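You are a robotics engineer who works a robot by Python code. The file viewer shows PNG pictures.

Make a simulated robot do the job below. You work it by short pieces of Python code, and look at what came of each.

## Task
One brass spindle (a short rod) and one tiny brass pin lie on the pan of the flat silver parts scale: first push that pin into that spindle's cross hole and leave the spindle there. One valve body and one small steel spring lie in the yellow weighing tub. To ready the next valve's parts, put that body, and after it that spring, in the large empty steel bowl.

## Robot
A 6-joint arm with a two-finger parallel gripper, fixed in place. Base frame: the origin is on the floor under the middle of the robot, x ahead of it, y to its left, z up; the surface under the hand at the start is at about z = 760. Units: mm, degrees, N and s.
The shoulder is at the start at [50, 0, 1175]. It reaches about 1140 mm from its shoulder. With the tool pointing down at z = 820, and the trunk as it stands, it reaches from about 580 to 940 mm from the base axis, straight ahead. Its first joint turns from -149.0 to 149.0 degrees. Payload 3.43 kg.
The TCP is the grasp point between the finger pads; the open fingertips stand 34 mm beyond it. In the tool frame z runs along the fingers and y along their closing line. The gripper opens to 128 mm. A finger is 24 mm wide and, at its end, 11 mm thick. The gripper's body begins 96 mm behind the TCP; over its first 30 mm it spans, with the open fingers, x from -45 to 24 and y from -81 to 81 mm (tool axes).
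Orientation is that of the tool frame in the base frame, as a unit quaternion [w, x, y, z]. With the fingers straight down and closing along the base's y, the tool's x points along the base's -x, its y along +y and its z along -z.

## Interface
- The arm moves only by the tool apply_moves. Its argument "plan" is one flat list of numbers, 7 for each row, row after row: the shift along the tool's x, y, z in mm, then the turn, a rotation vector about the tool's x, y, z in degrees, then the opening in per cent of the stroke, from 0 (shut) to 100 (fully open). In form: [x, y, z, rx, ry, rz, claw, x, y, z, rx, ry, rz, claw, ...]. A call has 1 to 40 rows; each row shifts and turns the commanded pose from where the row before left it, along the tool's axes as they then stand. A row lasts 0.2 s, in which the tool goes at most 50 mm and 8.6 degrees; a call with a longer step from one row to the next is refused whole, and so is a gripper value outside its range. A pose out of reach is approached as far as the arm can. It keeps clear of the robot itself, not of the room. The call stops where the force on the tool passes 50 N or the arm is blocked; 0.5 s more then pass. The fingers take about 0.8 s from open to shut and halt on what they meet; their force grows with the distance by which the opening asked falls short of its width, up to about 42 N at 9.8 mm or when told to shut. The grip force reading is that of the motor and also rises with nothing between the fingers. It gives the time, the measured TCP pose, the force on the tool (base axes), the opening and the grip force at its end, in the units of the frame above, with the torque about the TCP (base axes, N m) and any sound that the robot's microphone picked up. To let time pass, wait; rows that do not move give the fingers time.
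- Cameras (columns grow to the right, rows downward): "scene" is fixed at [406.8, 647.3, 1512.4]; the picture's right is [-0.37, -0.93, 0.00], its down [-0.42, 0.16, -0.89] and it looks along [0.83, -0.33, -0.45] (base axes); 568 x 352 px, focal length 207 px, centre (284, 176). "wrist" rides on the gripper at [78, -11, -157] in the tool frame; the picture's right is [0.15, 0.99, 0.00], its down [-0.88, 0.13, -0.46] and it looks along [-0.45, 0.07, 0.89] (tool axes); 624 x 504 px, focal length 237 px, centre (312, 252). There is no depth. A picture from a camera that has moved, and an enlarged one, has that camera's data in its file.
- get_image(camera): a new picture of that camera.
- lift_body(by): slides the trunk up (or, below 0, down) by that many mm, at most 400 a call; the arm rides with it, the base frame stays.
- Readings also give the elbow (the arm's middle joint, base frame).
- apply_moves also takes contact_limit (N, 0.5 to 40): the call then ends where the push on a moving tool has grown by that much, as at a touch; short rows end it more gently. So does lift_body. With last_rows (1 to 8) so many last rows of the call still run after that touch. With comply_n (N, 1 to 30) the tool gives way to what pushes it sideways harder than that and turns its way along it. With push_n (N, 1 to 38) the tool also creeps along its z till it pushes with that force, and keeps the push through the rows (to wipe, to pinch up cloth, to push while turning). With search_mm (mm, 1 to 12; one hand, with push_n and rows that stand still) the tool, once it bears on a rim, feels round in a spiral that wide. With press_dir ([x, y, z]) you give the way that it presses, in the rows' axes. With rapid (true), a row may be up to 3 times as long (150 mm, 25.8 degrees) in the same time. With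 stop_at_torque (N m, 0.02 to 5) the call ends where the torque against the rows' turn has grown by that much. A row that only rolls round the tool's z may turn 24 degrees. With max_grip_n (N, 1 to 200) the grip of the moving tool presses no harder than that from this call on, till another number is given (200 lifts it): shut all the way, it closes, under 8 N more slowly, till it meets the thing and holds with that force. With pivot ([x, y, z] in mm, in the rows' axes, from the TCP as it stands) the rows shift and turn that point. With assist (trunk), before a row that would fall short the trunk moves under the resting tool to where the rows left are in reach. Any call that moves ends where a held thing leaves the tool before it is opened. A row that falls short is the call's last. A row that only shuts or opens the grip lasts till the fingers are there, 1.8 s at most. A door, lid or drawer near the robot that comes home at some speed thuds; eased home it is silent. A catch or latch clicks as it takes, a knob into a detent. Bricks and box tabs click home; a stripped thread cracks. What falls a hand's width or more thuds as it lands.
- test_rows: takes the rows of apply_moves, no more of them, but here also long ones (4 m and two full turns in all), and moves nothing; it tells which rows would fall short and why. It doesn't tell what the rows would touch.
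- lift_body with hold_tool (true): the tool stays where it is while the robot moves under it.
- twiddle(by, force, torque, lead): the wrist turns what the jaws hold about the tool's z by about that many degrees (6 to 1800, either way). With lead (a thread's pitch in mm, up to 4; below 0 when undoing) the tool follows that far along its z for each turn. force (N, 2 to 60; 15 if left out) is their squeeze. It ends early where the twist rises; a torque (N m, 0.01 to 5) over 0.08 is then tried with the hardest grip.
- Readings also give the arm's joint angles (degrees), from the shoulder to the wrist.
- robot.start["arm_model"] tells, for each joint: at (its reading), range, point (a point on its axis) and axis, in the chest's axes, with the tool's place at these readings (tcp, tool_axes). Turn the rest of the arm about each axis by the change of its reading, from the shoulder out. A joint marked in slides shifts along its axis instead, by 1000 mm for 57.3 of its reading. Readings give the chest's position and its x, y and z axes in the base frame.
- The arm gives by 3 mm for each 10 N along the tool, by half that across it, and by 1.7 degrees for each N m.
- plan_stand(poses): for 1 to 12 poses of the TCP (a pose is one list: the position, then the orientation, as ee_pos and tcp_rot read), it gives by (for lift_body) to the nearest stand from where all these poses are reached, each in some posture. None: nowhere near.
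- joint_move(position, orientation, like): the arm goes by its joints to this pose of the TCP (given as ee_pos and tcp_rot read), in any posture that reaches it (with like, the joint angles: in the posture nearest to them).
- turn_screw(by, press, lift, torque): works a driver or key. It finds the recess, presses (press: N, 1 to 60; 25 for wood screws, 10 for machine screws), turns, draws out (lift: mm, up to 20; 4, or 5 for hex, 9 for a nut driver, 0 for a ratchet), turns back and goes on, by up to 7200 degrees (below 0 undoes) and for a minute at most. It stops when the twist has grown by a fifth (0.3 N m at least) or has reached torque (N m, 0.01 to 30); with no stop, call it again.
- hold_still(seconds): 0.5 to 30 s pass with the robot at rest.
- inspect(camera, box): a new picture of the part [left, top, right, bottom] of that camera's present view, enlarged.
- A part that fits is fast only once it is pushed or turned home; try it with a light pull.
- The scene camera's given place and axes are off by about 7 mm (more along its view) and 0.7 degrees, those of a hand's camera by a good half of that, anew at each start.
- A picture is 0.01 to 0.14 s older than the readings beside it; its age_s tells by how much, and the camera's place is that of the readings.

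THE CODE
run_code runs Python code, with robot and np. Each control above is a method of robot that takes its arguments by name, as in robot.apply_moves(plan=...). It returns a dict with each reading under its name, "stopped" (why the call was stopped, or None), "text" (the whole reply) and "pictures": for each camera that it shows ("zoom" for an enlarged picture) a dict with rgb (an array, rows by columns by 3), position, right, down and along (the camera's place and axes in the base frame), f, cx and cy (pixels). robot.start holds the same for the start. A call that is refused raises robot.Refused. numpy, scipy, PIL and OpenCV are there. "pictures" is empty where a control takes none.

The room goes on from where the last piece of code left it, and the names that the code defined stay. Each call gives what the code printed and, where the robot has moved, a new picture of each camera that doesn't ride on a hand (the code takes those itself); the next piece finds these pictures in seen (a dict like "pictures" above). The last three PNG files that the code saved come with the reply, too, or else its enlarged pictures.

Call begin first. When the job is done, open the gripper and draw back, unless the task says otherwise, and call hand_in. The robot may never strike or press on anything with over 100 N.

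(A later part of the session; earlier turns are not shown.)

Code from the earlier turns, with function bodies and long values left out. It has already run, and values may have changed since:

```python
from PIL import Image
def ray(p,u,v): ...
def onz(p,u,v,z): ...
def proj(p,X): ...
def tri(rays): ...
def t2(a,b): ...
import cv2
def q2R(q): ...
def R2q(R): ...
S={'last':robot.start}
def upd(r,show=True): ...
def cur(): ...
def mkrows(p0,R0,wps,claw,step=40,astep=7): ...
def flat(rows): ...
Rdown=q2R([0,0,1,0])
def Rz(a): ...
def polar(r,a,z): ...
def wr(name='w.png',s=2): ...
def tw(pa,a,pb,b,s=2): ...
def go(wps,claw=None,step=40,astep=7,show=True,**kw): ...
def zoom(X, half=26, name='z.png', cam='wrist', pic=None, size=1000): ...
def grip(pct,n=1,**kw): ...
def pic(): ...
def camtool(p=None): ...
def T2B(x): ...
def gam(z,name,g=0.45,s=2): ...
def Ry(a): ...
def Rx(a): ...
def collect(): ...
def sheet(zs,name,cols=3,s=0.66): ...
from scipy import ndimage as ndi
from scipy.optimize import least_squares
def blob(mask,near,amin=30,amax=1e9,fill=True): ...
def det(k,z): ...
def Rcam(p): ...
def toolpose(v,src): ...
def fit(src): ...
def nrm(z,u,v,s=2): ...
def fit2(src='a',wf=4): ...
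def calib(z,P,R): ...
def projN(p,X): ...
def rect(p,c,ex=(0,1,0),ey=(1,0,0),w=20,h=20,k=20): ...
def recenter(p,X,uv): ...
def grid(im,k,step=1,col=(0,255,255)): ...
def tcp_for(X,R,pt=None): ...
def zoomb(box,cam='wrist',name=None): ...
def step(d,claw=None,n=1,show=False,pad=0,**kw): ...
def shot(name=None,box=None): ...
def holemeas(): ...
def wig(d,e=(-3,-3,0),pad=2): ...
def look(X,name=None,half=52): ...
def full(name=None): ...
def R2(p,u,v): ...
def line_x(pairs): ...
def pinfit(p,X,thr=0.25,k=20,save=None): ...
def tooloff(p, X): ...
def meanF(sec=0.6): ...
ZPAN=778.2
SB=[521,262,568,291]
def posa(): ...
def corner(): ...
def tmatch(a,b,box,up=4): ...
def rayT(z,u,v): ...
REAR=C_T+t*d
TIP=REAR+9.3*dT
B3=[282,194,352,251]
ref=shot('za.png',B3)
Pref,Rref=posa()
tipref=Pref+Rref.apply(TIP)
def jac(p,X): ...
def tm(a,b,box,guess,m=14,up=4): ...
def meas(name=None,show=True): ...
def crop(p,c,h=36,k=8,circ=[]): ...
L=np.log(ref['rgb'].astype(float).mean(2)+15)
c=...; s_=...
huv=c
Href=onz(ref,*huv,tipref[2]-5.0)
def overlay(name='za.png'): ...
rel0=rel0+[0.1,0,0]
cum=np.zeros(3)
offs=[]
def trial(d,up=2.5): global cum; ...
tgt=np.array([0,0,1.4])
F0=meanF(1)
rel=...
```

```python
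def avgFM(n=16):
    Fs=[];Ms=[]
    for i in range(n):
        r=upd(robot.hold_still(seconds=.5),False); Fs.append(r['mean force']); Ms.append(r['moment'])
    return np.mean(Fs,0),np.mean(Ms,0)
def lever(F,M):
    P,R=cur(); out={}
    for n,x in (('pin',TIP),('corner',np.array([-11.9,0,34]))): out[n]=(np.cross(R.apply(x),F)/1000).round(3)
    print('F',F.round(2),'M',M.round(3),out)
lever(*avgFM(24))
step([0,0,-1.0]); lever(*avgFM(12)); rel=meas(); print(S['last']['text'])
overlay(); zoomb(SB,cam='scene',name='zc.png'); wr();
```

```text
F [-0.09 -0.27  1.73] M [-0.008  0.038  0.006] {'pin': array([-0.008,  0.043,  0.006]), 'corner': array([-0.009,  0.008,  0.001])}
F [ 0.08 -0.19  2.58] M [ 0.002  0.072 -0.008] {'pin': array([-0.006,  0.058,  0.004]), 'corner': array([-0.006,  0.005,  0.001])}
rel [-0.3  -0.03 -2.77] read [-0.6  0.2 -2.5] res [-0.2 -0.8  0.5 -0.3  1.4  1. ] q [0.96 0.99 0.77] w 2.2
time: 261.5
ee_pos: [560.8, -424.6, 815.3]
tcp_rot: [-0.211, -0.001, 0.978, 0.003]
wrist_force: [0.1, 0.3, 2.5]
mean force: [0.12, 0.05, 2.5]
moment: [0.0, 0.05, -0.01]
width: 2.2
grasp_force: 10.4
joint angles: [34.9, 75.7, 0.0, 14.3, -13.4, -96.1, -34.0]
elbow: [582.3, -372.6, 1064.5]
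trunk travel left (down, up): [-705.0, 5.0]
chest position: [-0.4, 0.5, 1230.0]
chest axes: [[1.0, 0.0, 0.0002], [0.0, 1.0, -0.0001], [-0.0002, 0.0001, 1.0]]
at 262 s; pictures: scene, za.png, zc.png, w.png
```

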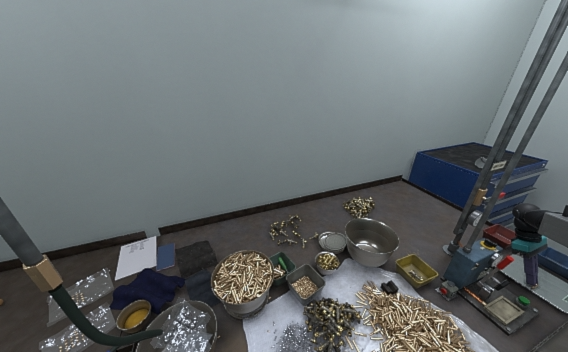

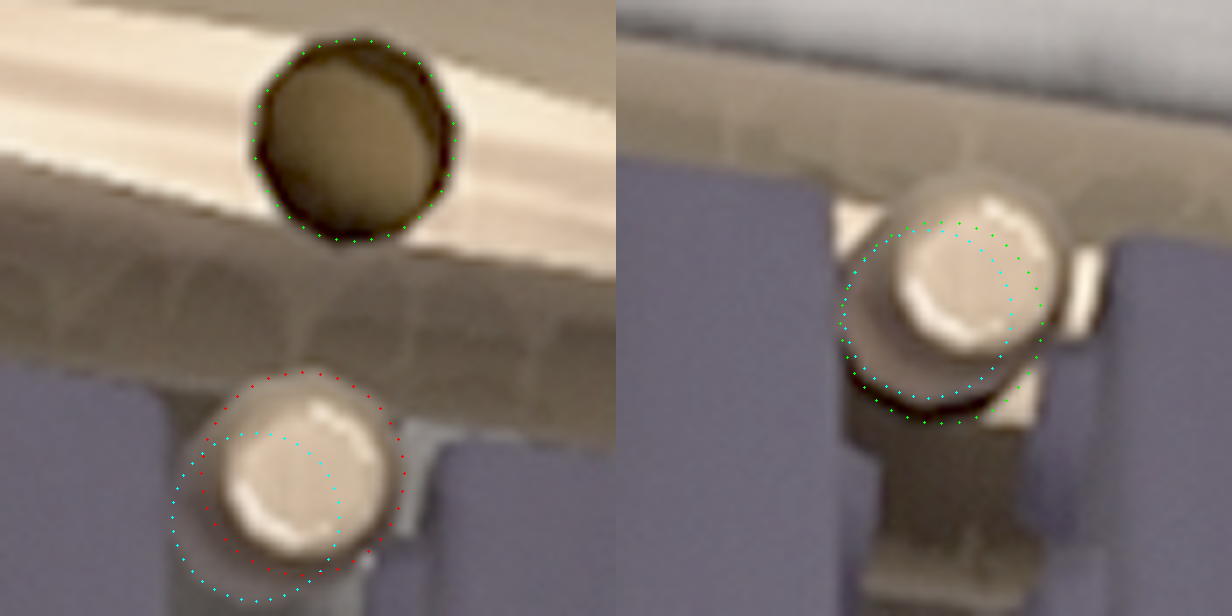

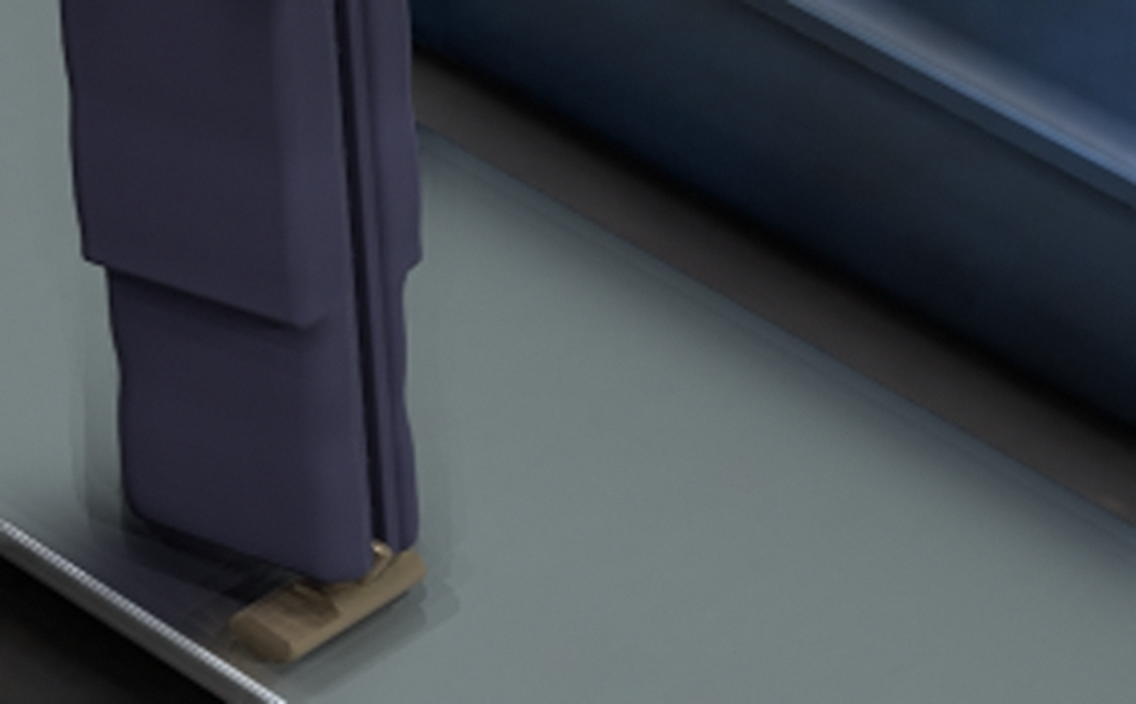

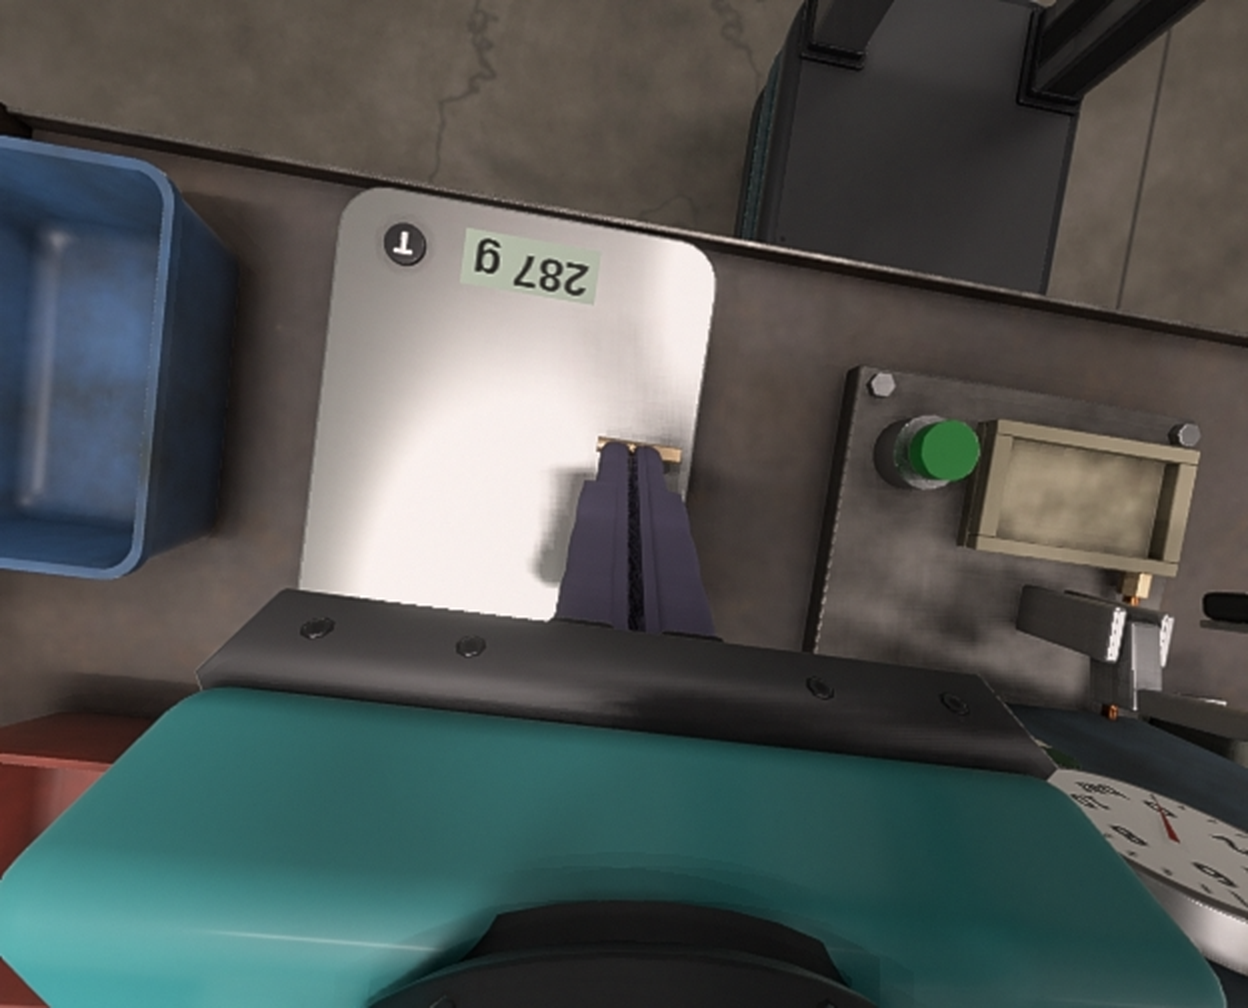

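```python
def extra(r):
    std={'stopped','text','time','ee_pos','tcp_rot','wrist_force','moment','width','grasp_force','joint angles','elbow','trunk travel left (down, up)','chest position','chest axes','pictures','mean force',"joints allow a turn about the tool's z of"}
    e={k:v for k,v in r.items() if k not in std}
    if e or r['stopped']: print('EXTRA',e,r['stopped'])
for i in range(4):
    r=step([0,0,-.7]); extra(r); F,M=avgFM(6); lever(F,M); rel=meas()
    if F[2]>7 or np.abs(rel[:2]).max()>0.7: break
overlay(); zoomb(SB,cam='scene',name='zc.png'); shot('zb.png',B3);
```

```text
F [ 0.25 -0.2   3.9 ] M [ 0.008  0.088 -0.01 ] {'pin': array([-0.006,  0.083,  0.005]), 'corner': array([-0.006,  0.003,  0.001])}
rel [-0.28 -0.01 -3.15] read [-0.6  0.3 -2.9] res [-0.2 -0.9  0.4 -0.1  1.4  1. ] q [0.97 0.99 0.76] w 2.2
F [0.06 0.06 4.2 ] M [-0.002  0.093  0.   ] {'pin': array([ 0.003,  0.097, -0.001]), 'corner': array([ 0.003,  0.011, -0.   ])}
rel [-0.35 -0.02 -3.44] read [-1.2  0.3 -3.4] res [-0.2 -0.8  0.5 -0.3  1.5  1. ] q [0.96 0.99 0.74] w 2.2
F [-0.07 -0.02  4.47] M [ 0.     0.105 -0.003] {'pin': array([0.001, 0.107, 0.001]), 'corner': array([0.001, 0.017, 0.   ])}
rel [ 0.11  0.01 -3.69] read [ 1.  -0.1 -4.1] res [-0.2 -1.4  0.4 -0.4  2.5  1.6] q [0.98 1.   0.72] w 2.2
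F [0.09 0.05 4.63] M [-0.012  0.122  0.007] {'pin': array([ 0.003,  0.106, -0.001]), 'corner': array([ 0.003,  0.011, -0.   ])}
rel [ 0.02  0.01 -3.95] read [ 0.9 -0.1 -4.3] res [-0.2 -1.3  0.3 -0.3  2.2  1.4] q [0.98 1.   0.72] w 2.2
at 275 s; pictures: scene, za.png, zc.png, zb.png
```

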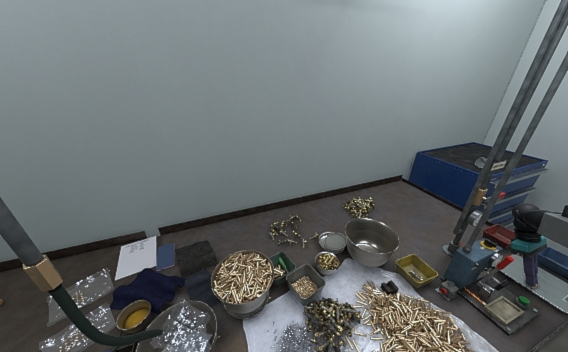

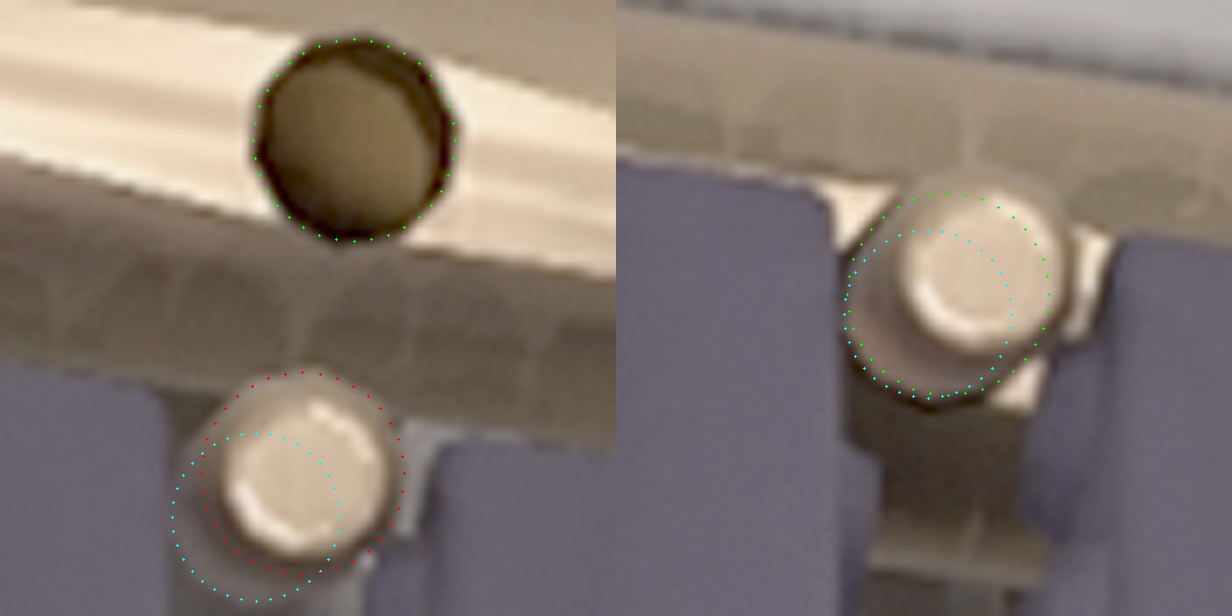

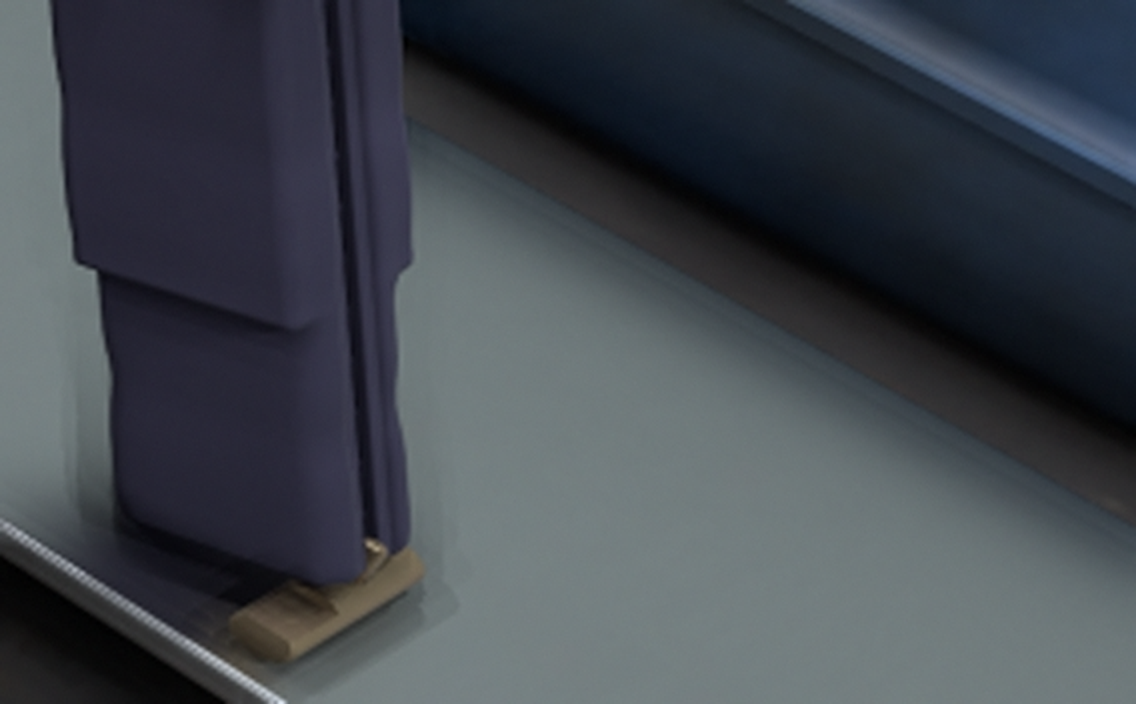

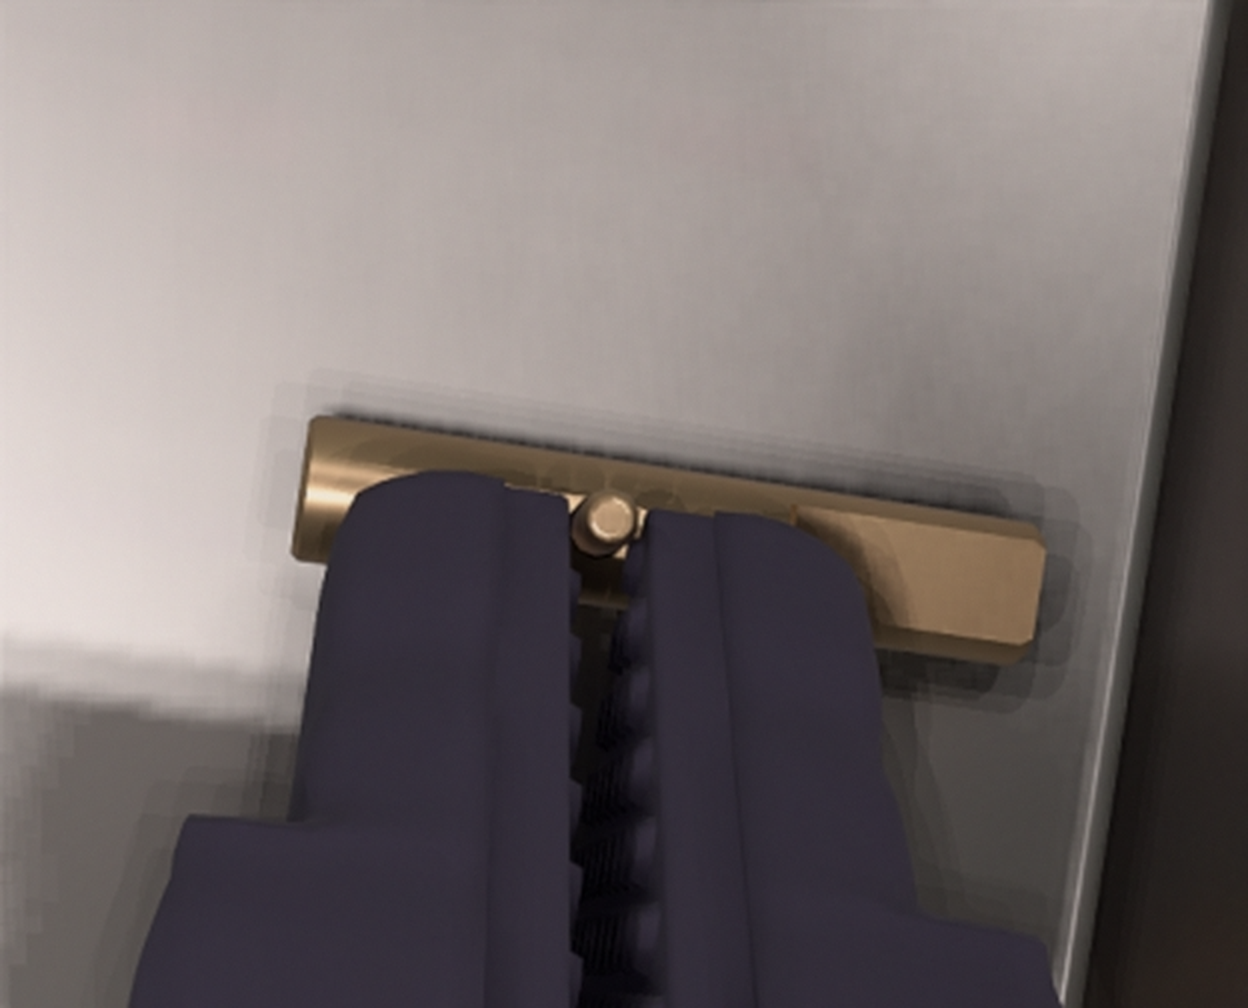

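```python
for i in range(6):
    r=step([0,0,.5]); extra(r); F=meanF(); print(F.round(2)); rel=meas()
    if F[2]<1.0: break
r=grip(8,2); extra(r); print(meanF(1),S['last']['width'])
shot('za.png',B3)
r=step([0,0,14],n=10); extra(r)
r=step([15,0,20],n=4,claw=8); meanF()
shot('zb.png',[264,170,368,254]); scA=zoomb(SB,cam='scene',name='zc.png')
```

```text
[ 0.11 -0.02  4.97]
rel [ 0.02  0.01 -3.95] read [ 0.9 -0.1 -4.3] res [-0.2 -1.3  0.3 -0.3  2.2  1.4] q [0.98 1.   0.72] w 2.2
[-0.07 -0.4   3.09]
rel [-0.03  0.01 -3.82] read [ 0.8 -0.2 -4.1] res [-0.2 -1.2  0.4 -0.2  1.9  1.3] q [0.98 1.   0.72] w 2.2
[ 0.   -0.14  3.29]
rel [-0.04  0.02 -3.89] read [ 0.8 -0.2 -4.2] res [-0.2 -1.1  0.4 -0.2  1.8  1.2] q [0.98 1.   0.71] w 2.2
[ 0.35 -0.34  0.85]
rel [-0.08 -0.01 -3.57] read [ 0.4 -0.4 -3.3] res [-0.3 -1.   0.5 -0.1  1.6  1.1] q [0.98 0.99 0.72] w 2.2
t 280.3 pos [562.6, -425.6, 814.0] q [-0.209, -0.001, 0.978, 0.003] F [0.1, -0.2, -0.4] M [-0.04, -0.02, 0.01] w 10.5 g 0.0 J [34.9, 75.7, 0.0, 14.3, -13.3, -95.9, -33.9] stop None
[-0.12  0.19 -0.16] 10.5
at 286 s; pictures: scene, za.png, zb.png, zc.png
```

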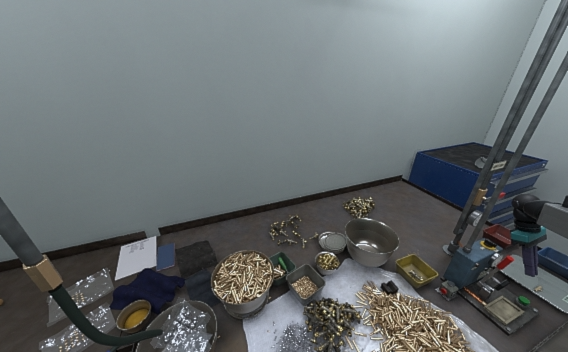

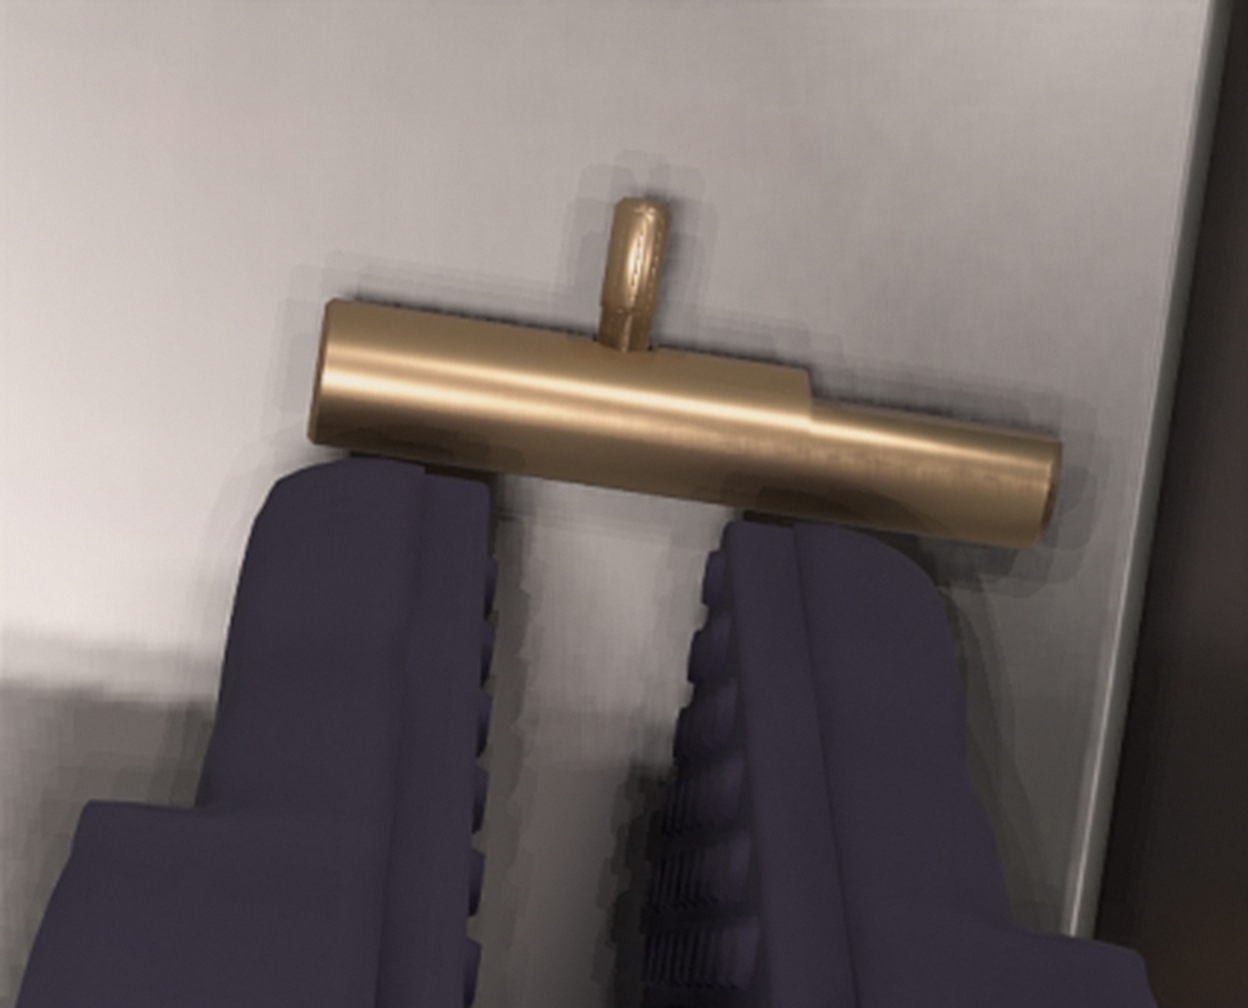

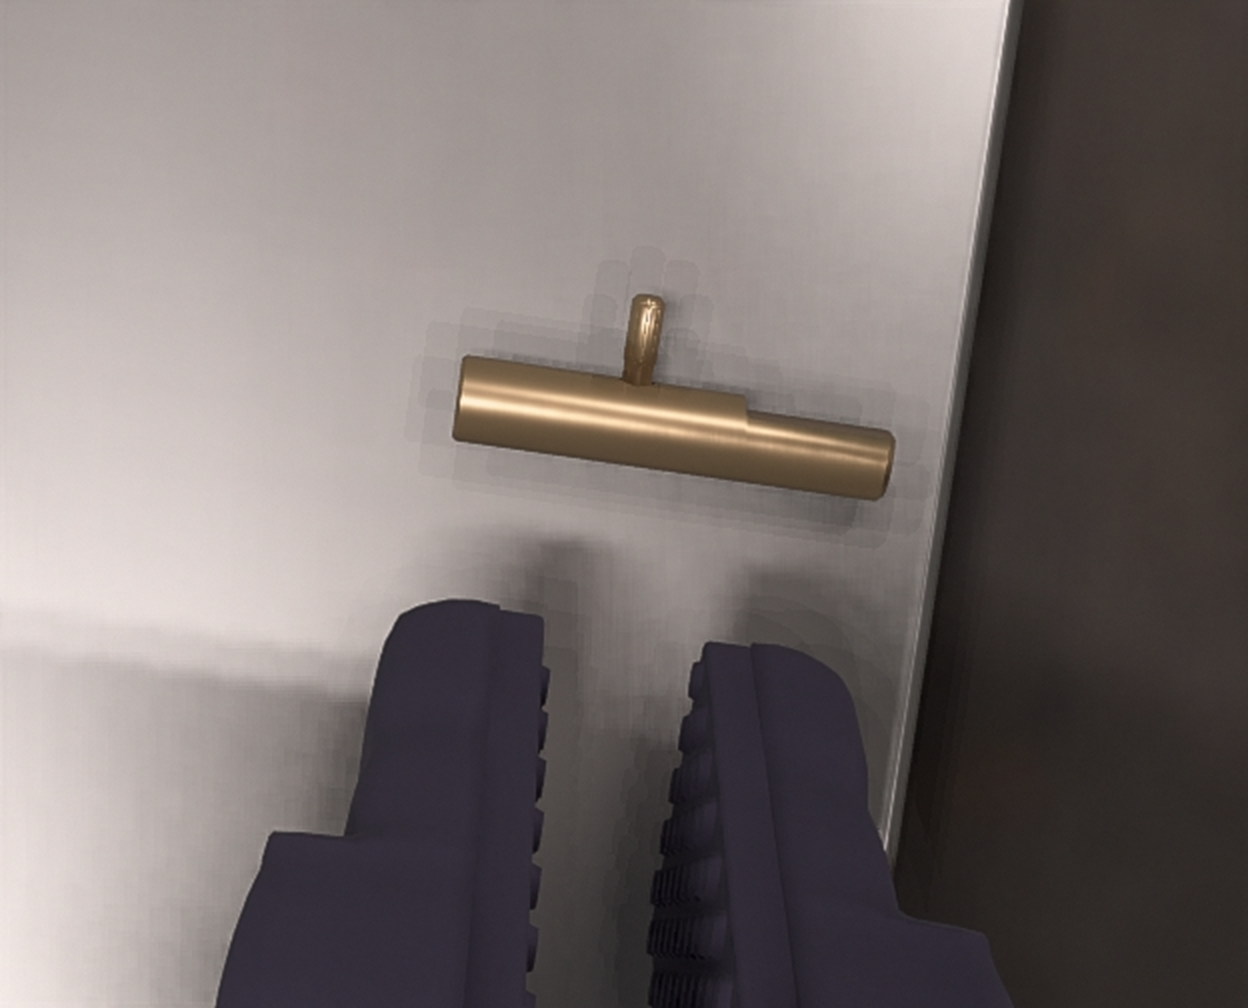

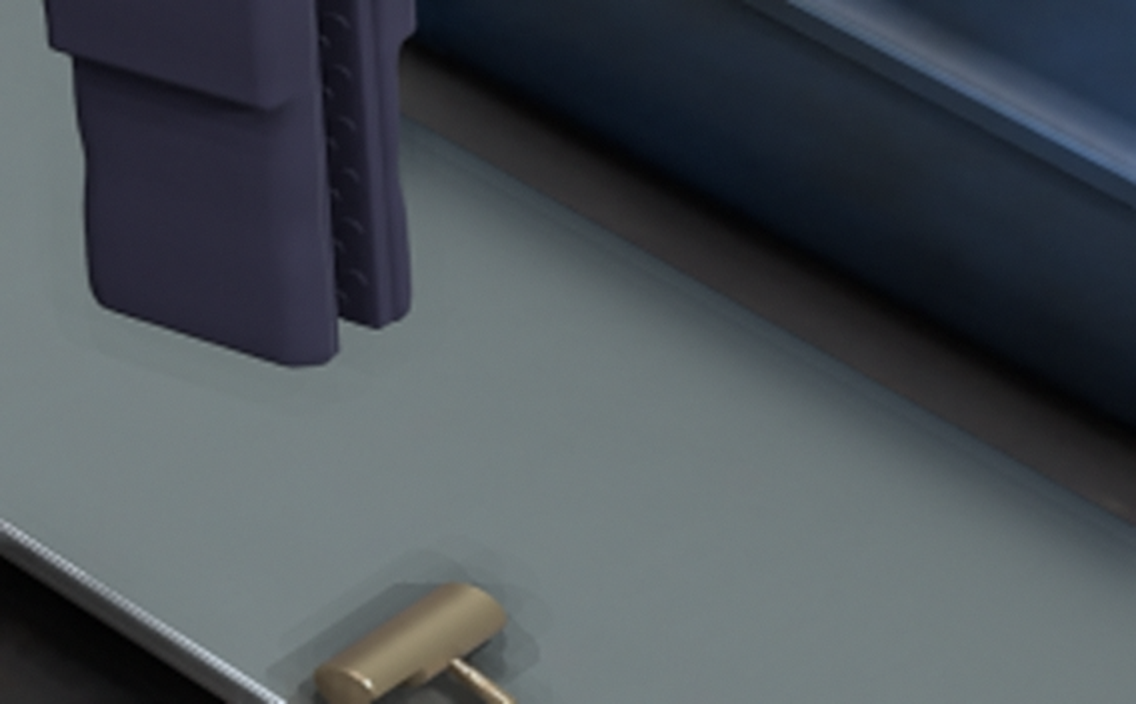

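```python
Rg=Rz(-90)*Rdown
r=go([([560,-450,870],Ry(10)*Rdown),([535,-440,865],Rg),([529,-425,840],Rg)],claw=22,step=15,astep=5)
XS=np.array([529,-425,ZPAN+3.0])
p=look(XS,'za.png')
Image.fromarray(grid(rect(p,XS+[0,3,0],w=48,h=30,k=24),24)).save('zb.png'); wr();
```

```text
t 295.5 pos [527.8, -423.7, 841.5] q [0.002, 0.708, 0.706, -0.001] F [1.1, 0.2, -1.2] M [0.04, -0.04, -0.02] w 28.1 g 0.0 J [41.5, 77.5, 0.0, 7.7, -0.2, -77.3, 48.8] stop None
at 298 s; pictures: scene, za.png, zb.png, w.png
```

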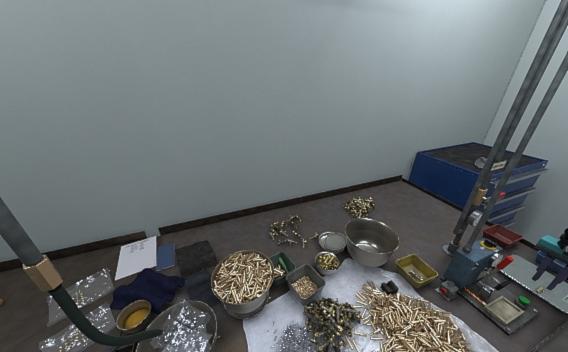

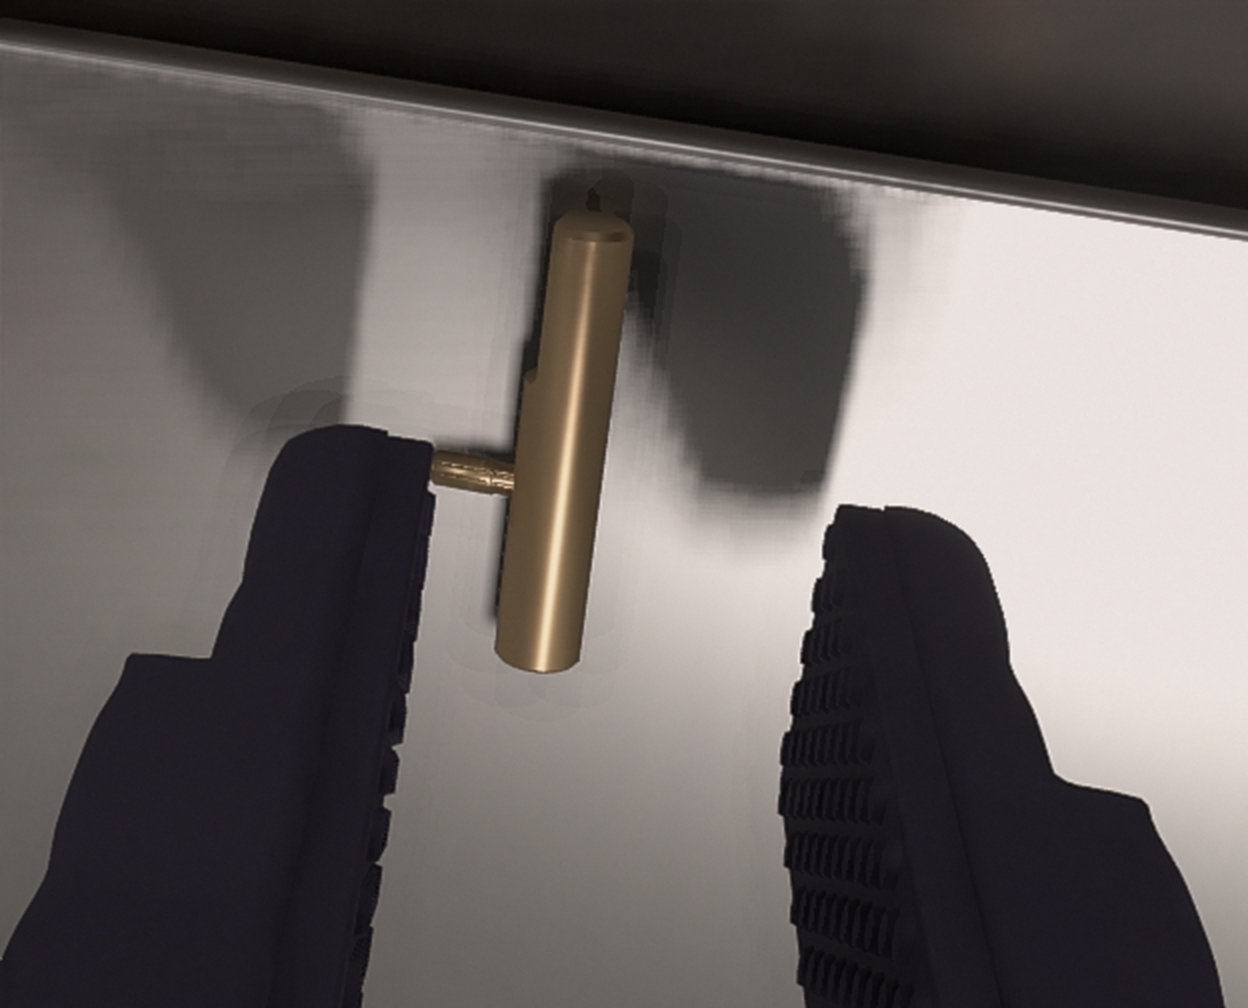

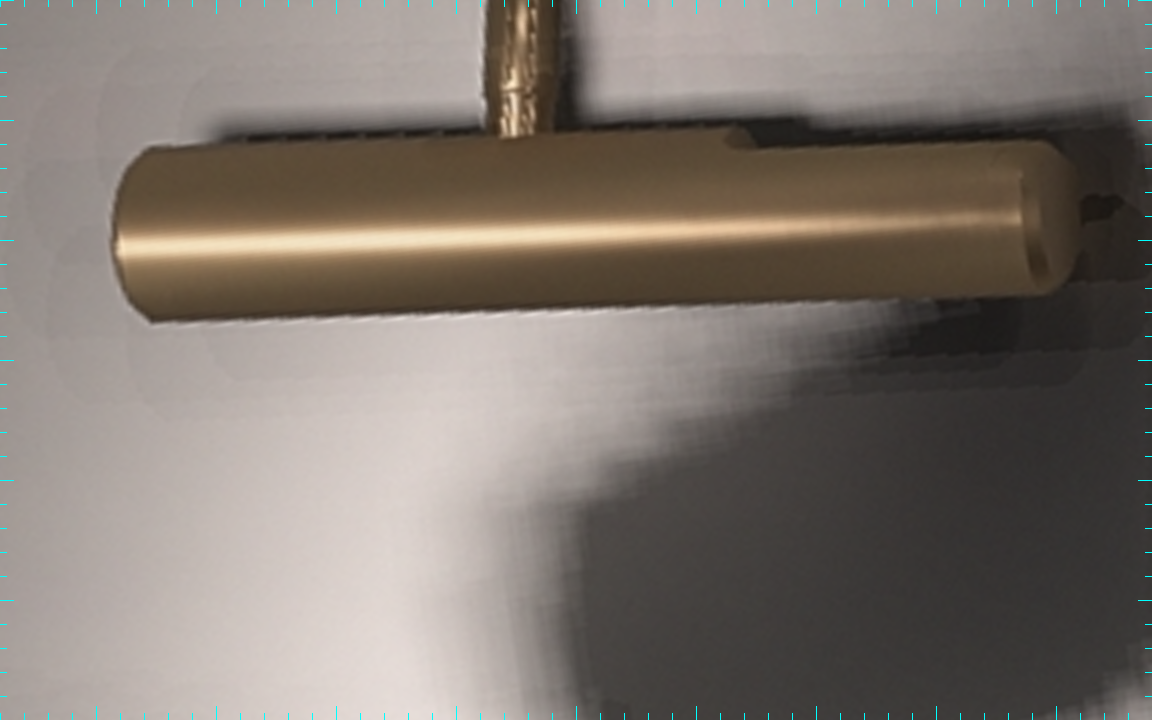

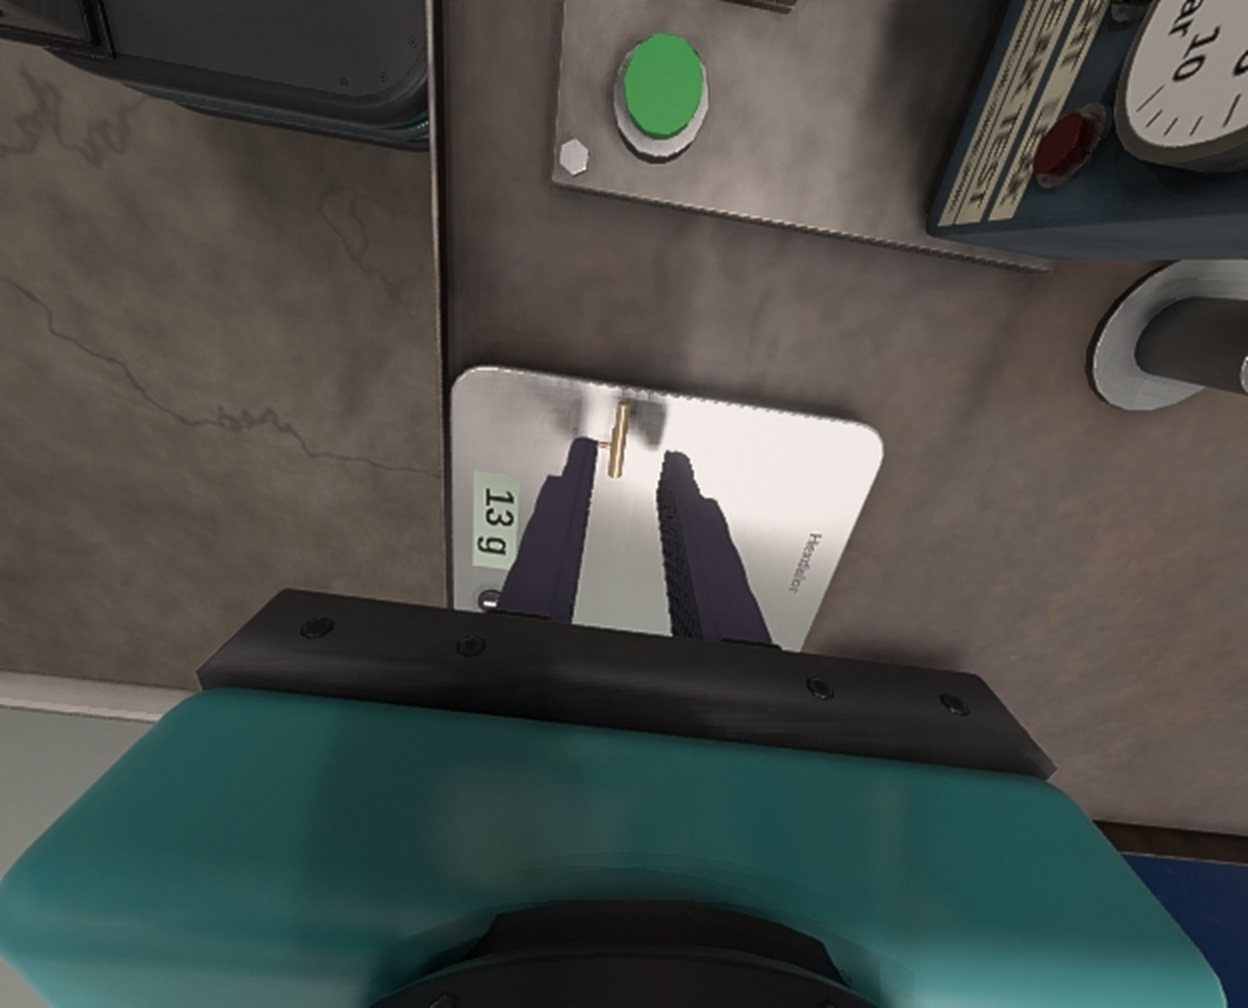

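```python
def spfit(p,X,save=None,k=16):
    W,H=60,44
    im=rect(p,X,w=W,h=H,k=k); f=im.astype(float)
    m=ndi.binary_opening(ndi.binary_closing(((f[...,0]-f[...,2])/(f.mean(2)+10)>0.22)&(f.mean(2)>35),iterations=3),iterations=3)
    b=blob(m,np.array([W*k/2,H*k/2]),100*k*k); m=b[3]
    if save: Image.fromarray(grid(im,k)).save(save)
    cols=np.nonzero(m.any(0))[0]; c0,c1=cols[0],cols[-1]
    cc=np.arange(c0+3*k,c1-4*k); bot=np.array([np.nonzero(m[:,c])[0][-1]+1 for c in cc]); top=np.array([np.nonzero(m[:,c])[0][0] for c in range(c0,c1)])
    a=np.polyfit(cc,bot,1); tc=c0+np.nonzero(top<top.min()+1.5*k)[0].mean()
    xb=X[0]+np.polyval(a,tc)/k-H/2; xt=X[0]+top.min()/k-H/2
    return dict(xback=round(xb,2),xpin=round(xt,2),ypin=round(X[1]+tc/k-W/2,2),yaw=round(-np.degrees(np.arctan(a[0])),2),total=round(xb-xt,2))
XS=np.array([521,-425,ZPAN+2.6])
r=grip(30)
p=shot(); print(S['last']['time'],spfit(p,XS))
meanF(2); p=shot(); o=spfit(p,XS,'zb.png'); print(S['last']['time'],o)
```

```text
t 298.1 pos [527.8, -423.4, 841.5] q [0.001, 0.708, 0.706, -0.001] F [0.6, -0.3, -0.4] M [-0.02, -0.04, -0.01] w 38.2 g 0.1 J [41.5, 77.5, 0.0, 7.7, -0.2, -77.3, 48.7] stop None
298.1 {'xback': np.float64(525.81), 'xpin': np.float64(511.44), 'ypin': np.float64(-424.44), 'yaw': np.float64(2.01), 'total': np.float64(14.37)}
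300.4 {'xback': np.float64(525.32), 'xpin': np.float64(510.94), 'ypin': np.float64(-424.41), 'yaw': np.float64(2.27), 'total': np.float64(14.38)}
at 300 s; pictures: scene, zb.png
```

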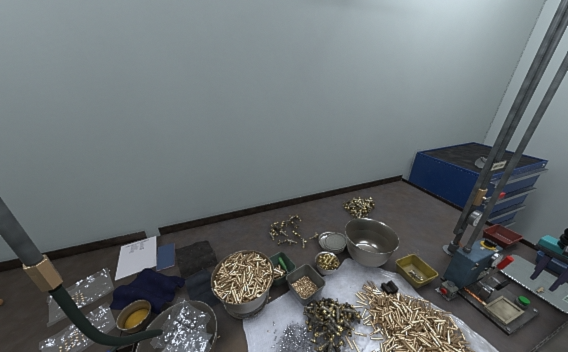

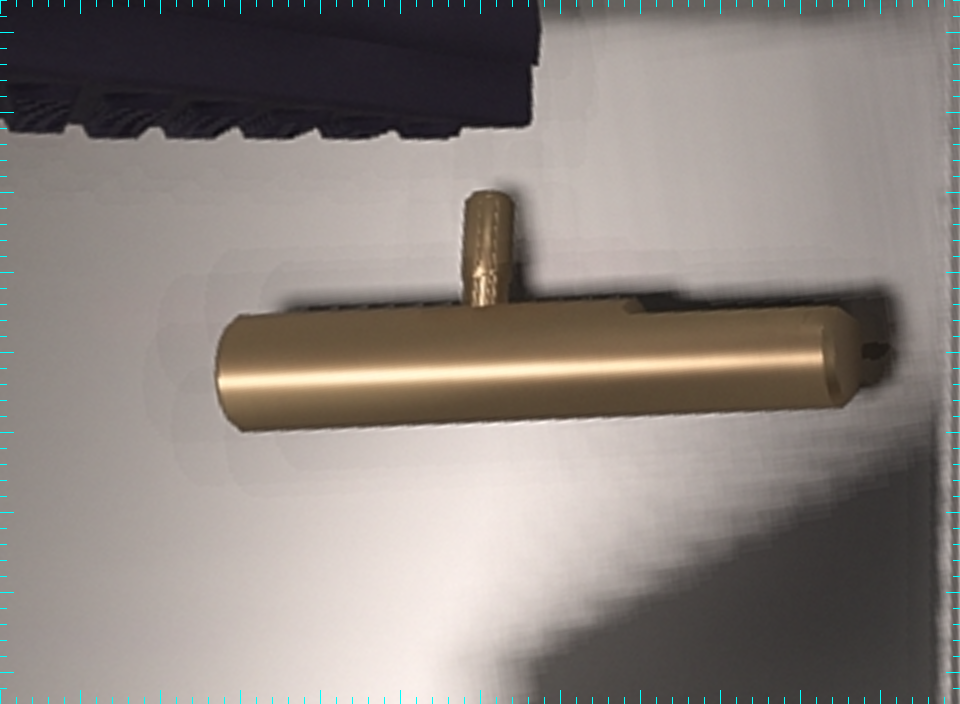

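```python
Rg=Rz(-90+3)*Rdown
r=go([([515.8,-424.5,830],Rg)],claw=22,step=8)
p=shot(); o=spfit(p,XS); print(o,tooloff(p,np.array([(o['xback']+o['xpin'])/2,o['ypin'],XS[2]])))
off=tooloff(p,np.array([(o['xback']+o['xpin'])/2,o['ypin'],XS[2]]))
if abs(off[1])<3.5:
    P,R=cur(); d=R.apply([0,off[1]-1.2,0]); d[2]=814.0-P[2]
    r=step(d,n=5,show=True)
    for i in range(10):
        r=step([0,0,-.7],pad=3); F=np.array(r['mean force']); print(r['ee_pos'],F)
        if F[2]>1.0: break
    p=shot('za.png'); o=spfit(p,XS); print(o,tooloff(p,np.array([(o['xback']+o['xpin'])/2,o['ypin'],XS[2]])))
    r=grip(0,1,max_grip_n=6); extra(r); print(meanF(1),S['last']['width'],S['last']['grasp_force'])
    p=shot('zb.png')
```

```text
t 305.4 pos [518.4, -424.3, 829.3] q [0.002, 0.69, 0.724, -0.001] F [0.5, -0.2, 0.1] M [0.01, 0.0, 0.01] w 29.2 g 0.1 J [42.3, 76.3, 0.0, 7.4, -0.1, -76.1, 44.9] stop None
{'xback': np.float64(527.68), 'xpin': np.float64(513.5), 'ypin': np.float64(-426.12), 'yaw': np.float64(2.5), 'total': np.float64(14.18)} [-1.44218355  2.81295031 48.81112556]
t 307.6 pos [519.0, -426.0, 814.1] q [0.002, 0.69, 0.724, -0.001] F [0.2, 0.5, -0.5] M [0.0, -0.01, 0.0] w 29.2 g 0.1 J [42.2, 75.0, 0.0, 7.7, -0.1, -74.8, 45.0] stop None
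[518.8, -426.0, 813.8] [ 0.29 -0.05  0.09]
[517.6, -424.4, 812.5] [0.04 0.03 0.16]
[518.9, -427.0, 812.7] [ 0.11  0.07 -0.01]
[519.1, -425.5, 811.5] [ 0.25 -0.24  0.96]
[519.0, -425.5, 811.4] [ 0.45 -0.19  3.25]
{'xback': np.float64(522.97), 'xpin': np.float64(508.38), 'ypin': np.float64(-426.0), 'yaw': np.float64(3.36), 'total': np.float64(14.59)} [-0.14475513 -2.63473184 30.6388478 ]
t 319.4 pos [518.8, -425.5, 811.4] q [0.0, 0.689, 0.724, 0.0] F [0.9, -0.3, 3.4] M [-0.01, 0.0, 0.04] w 13.8 g 5.5 J [42.2, 74.8, 0.0, 7.8, 0.0, -74.8, 44.9] stop None
[ 0.72 -0.18  3.15] 13.8 4.9
at 320 s; pictures: scene, za.png, zb.png
```

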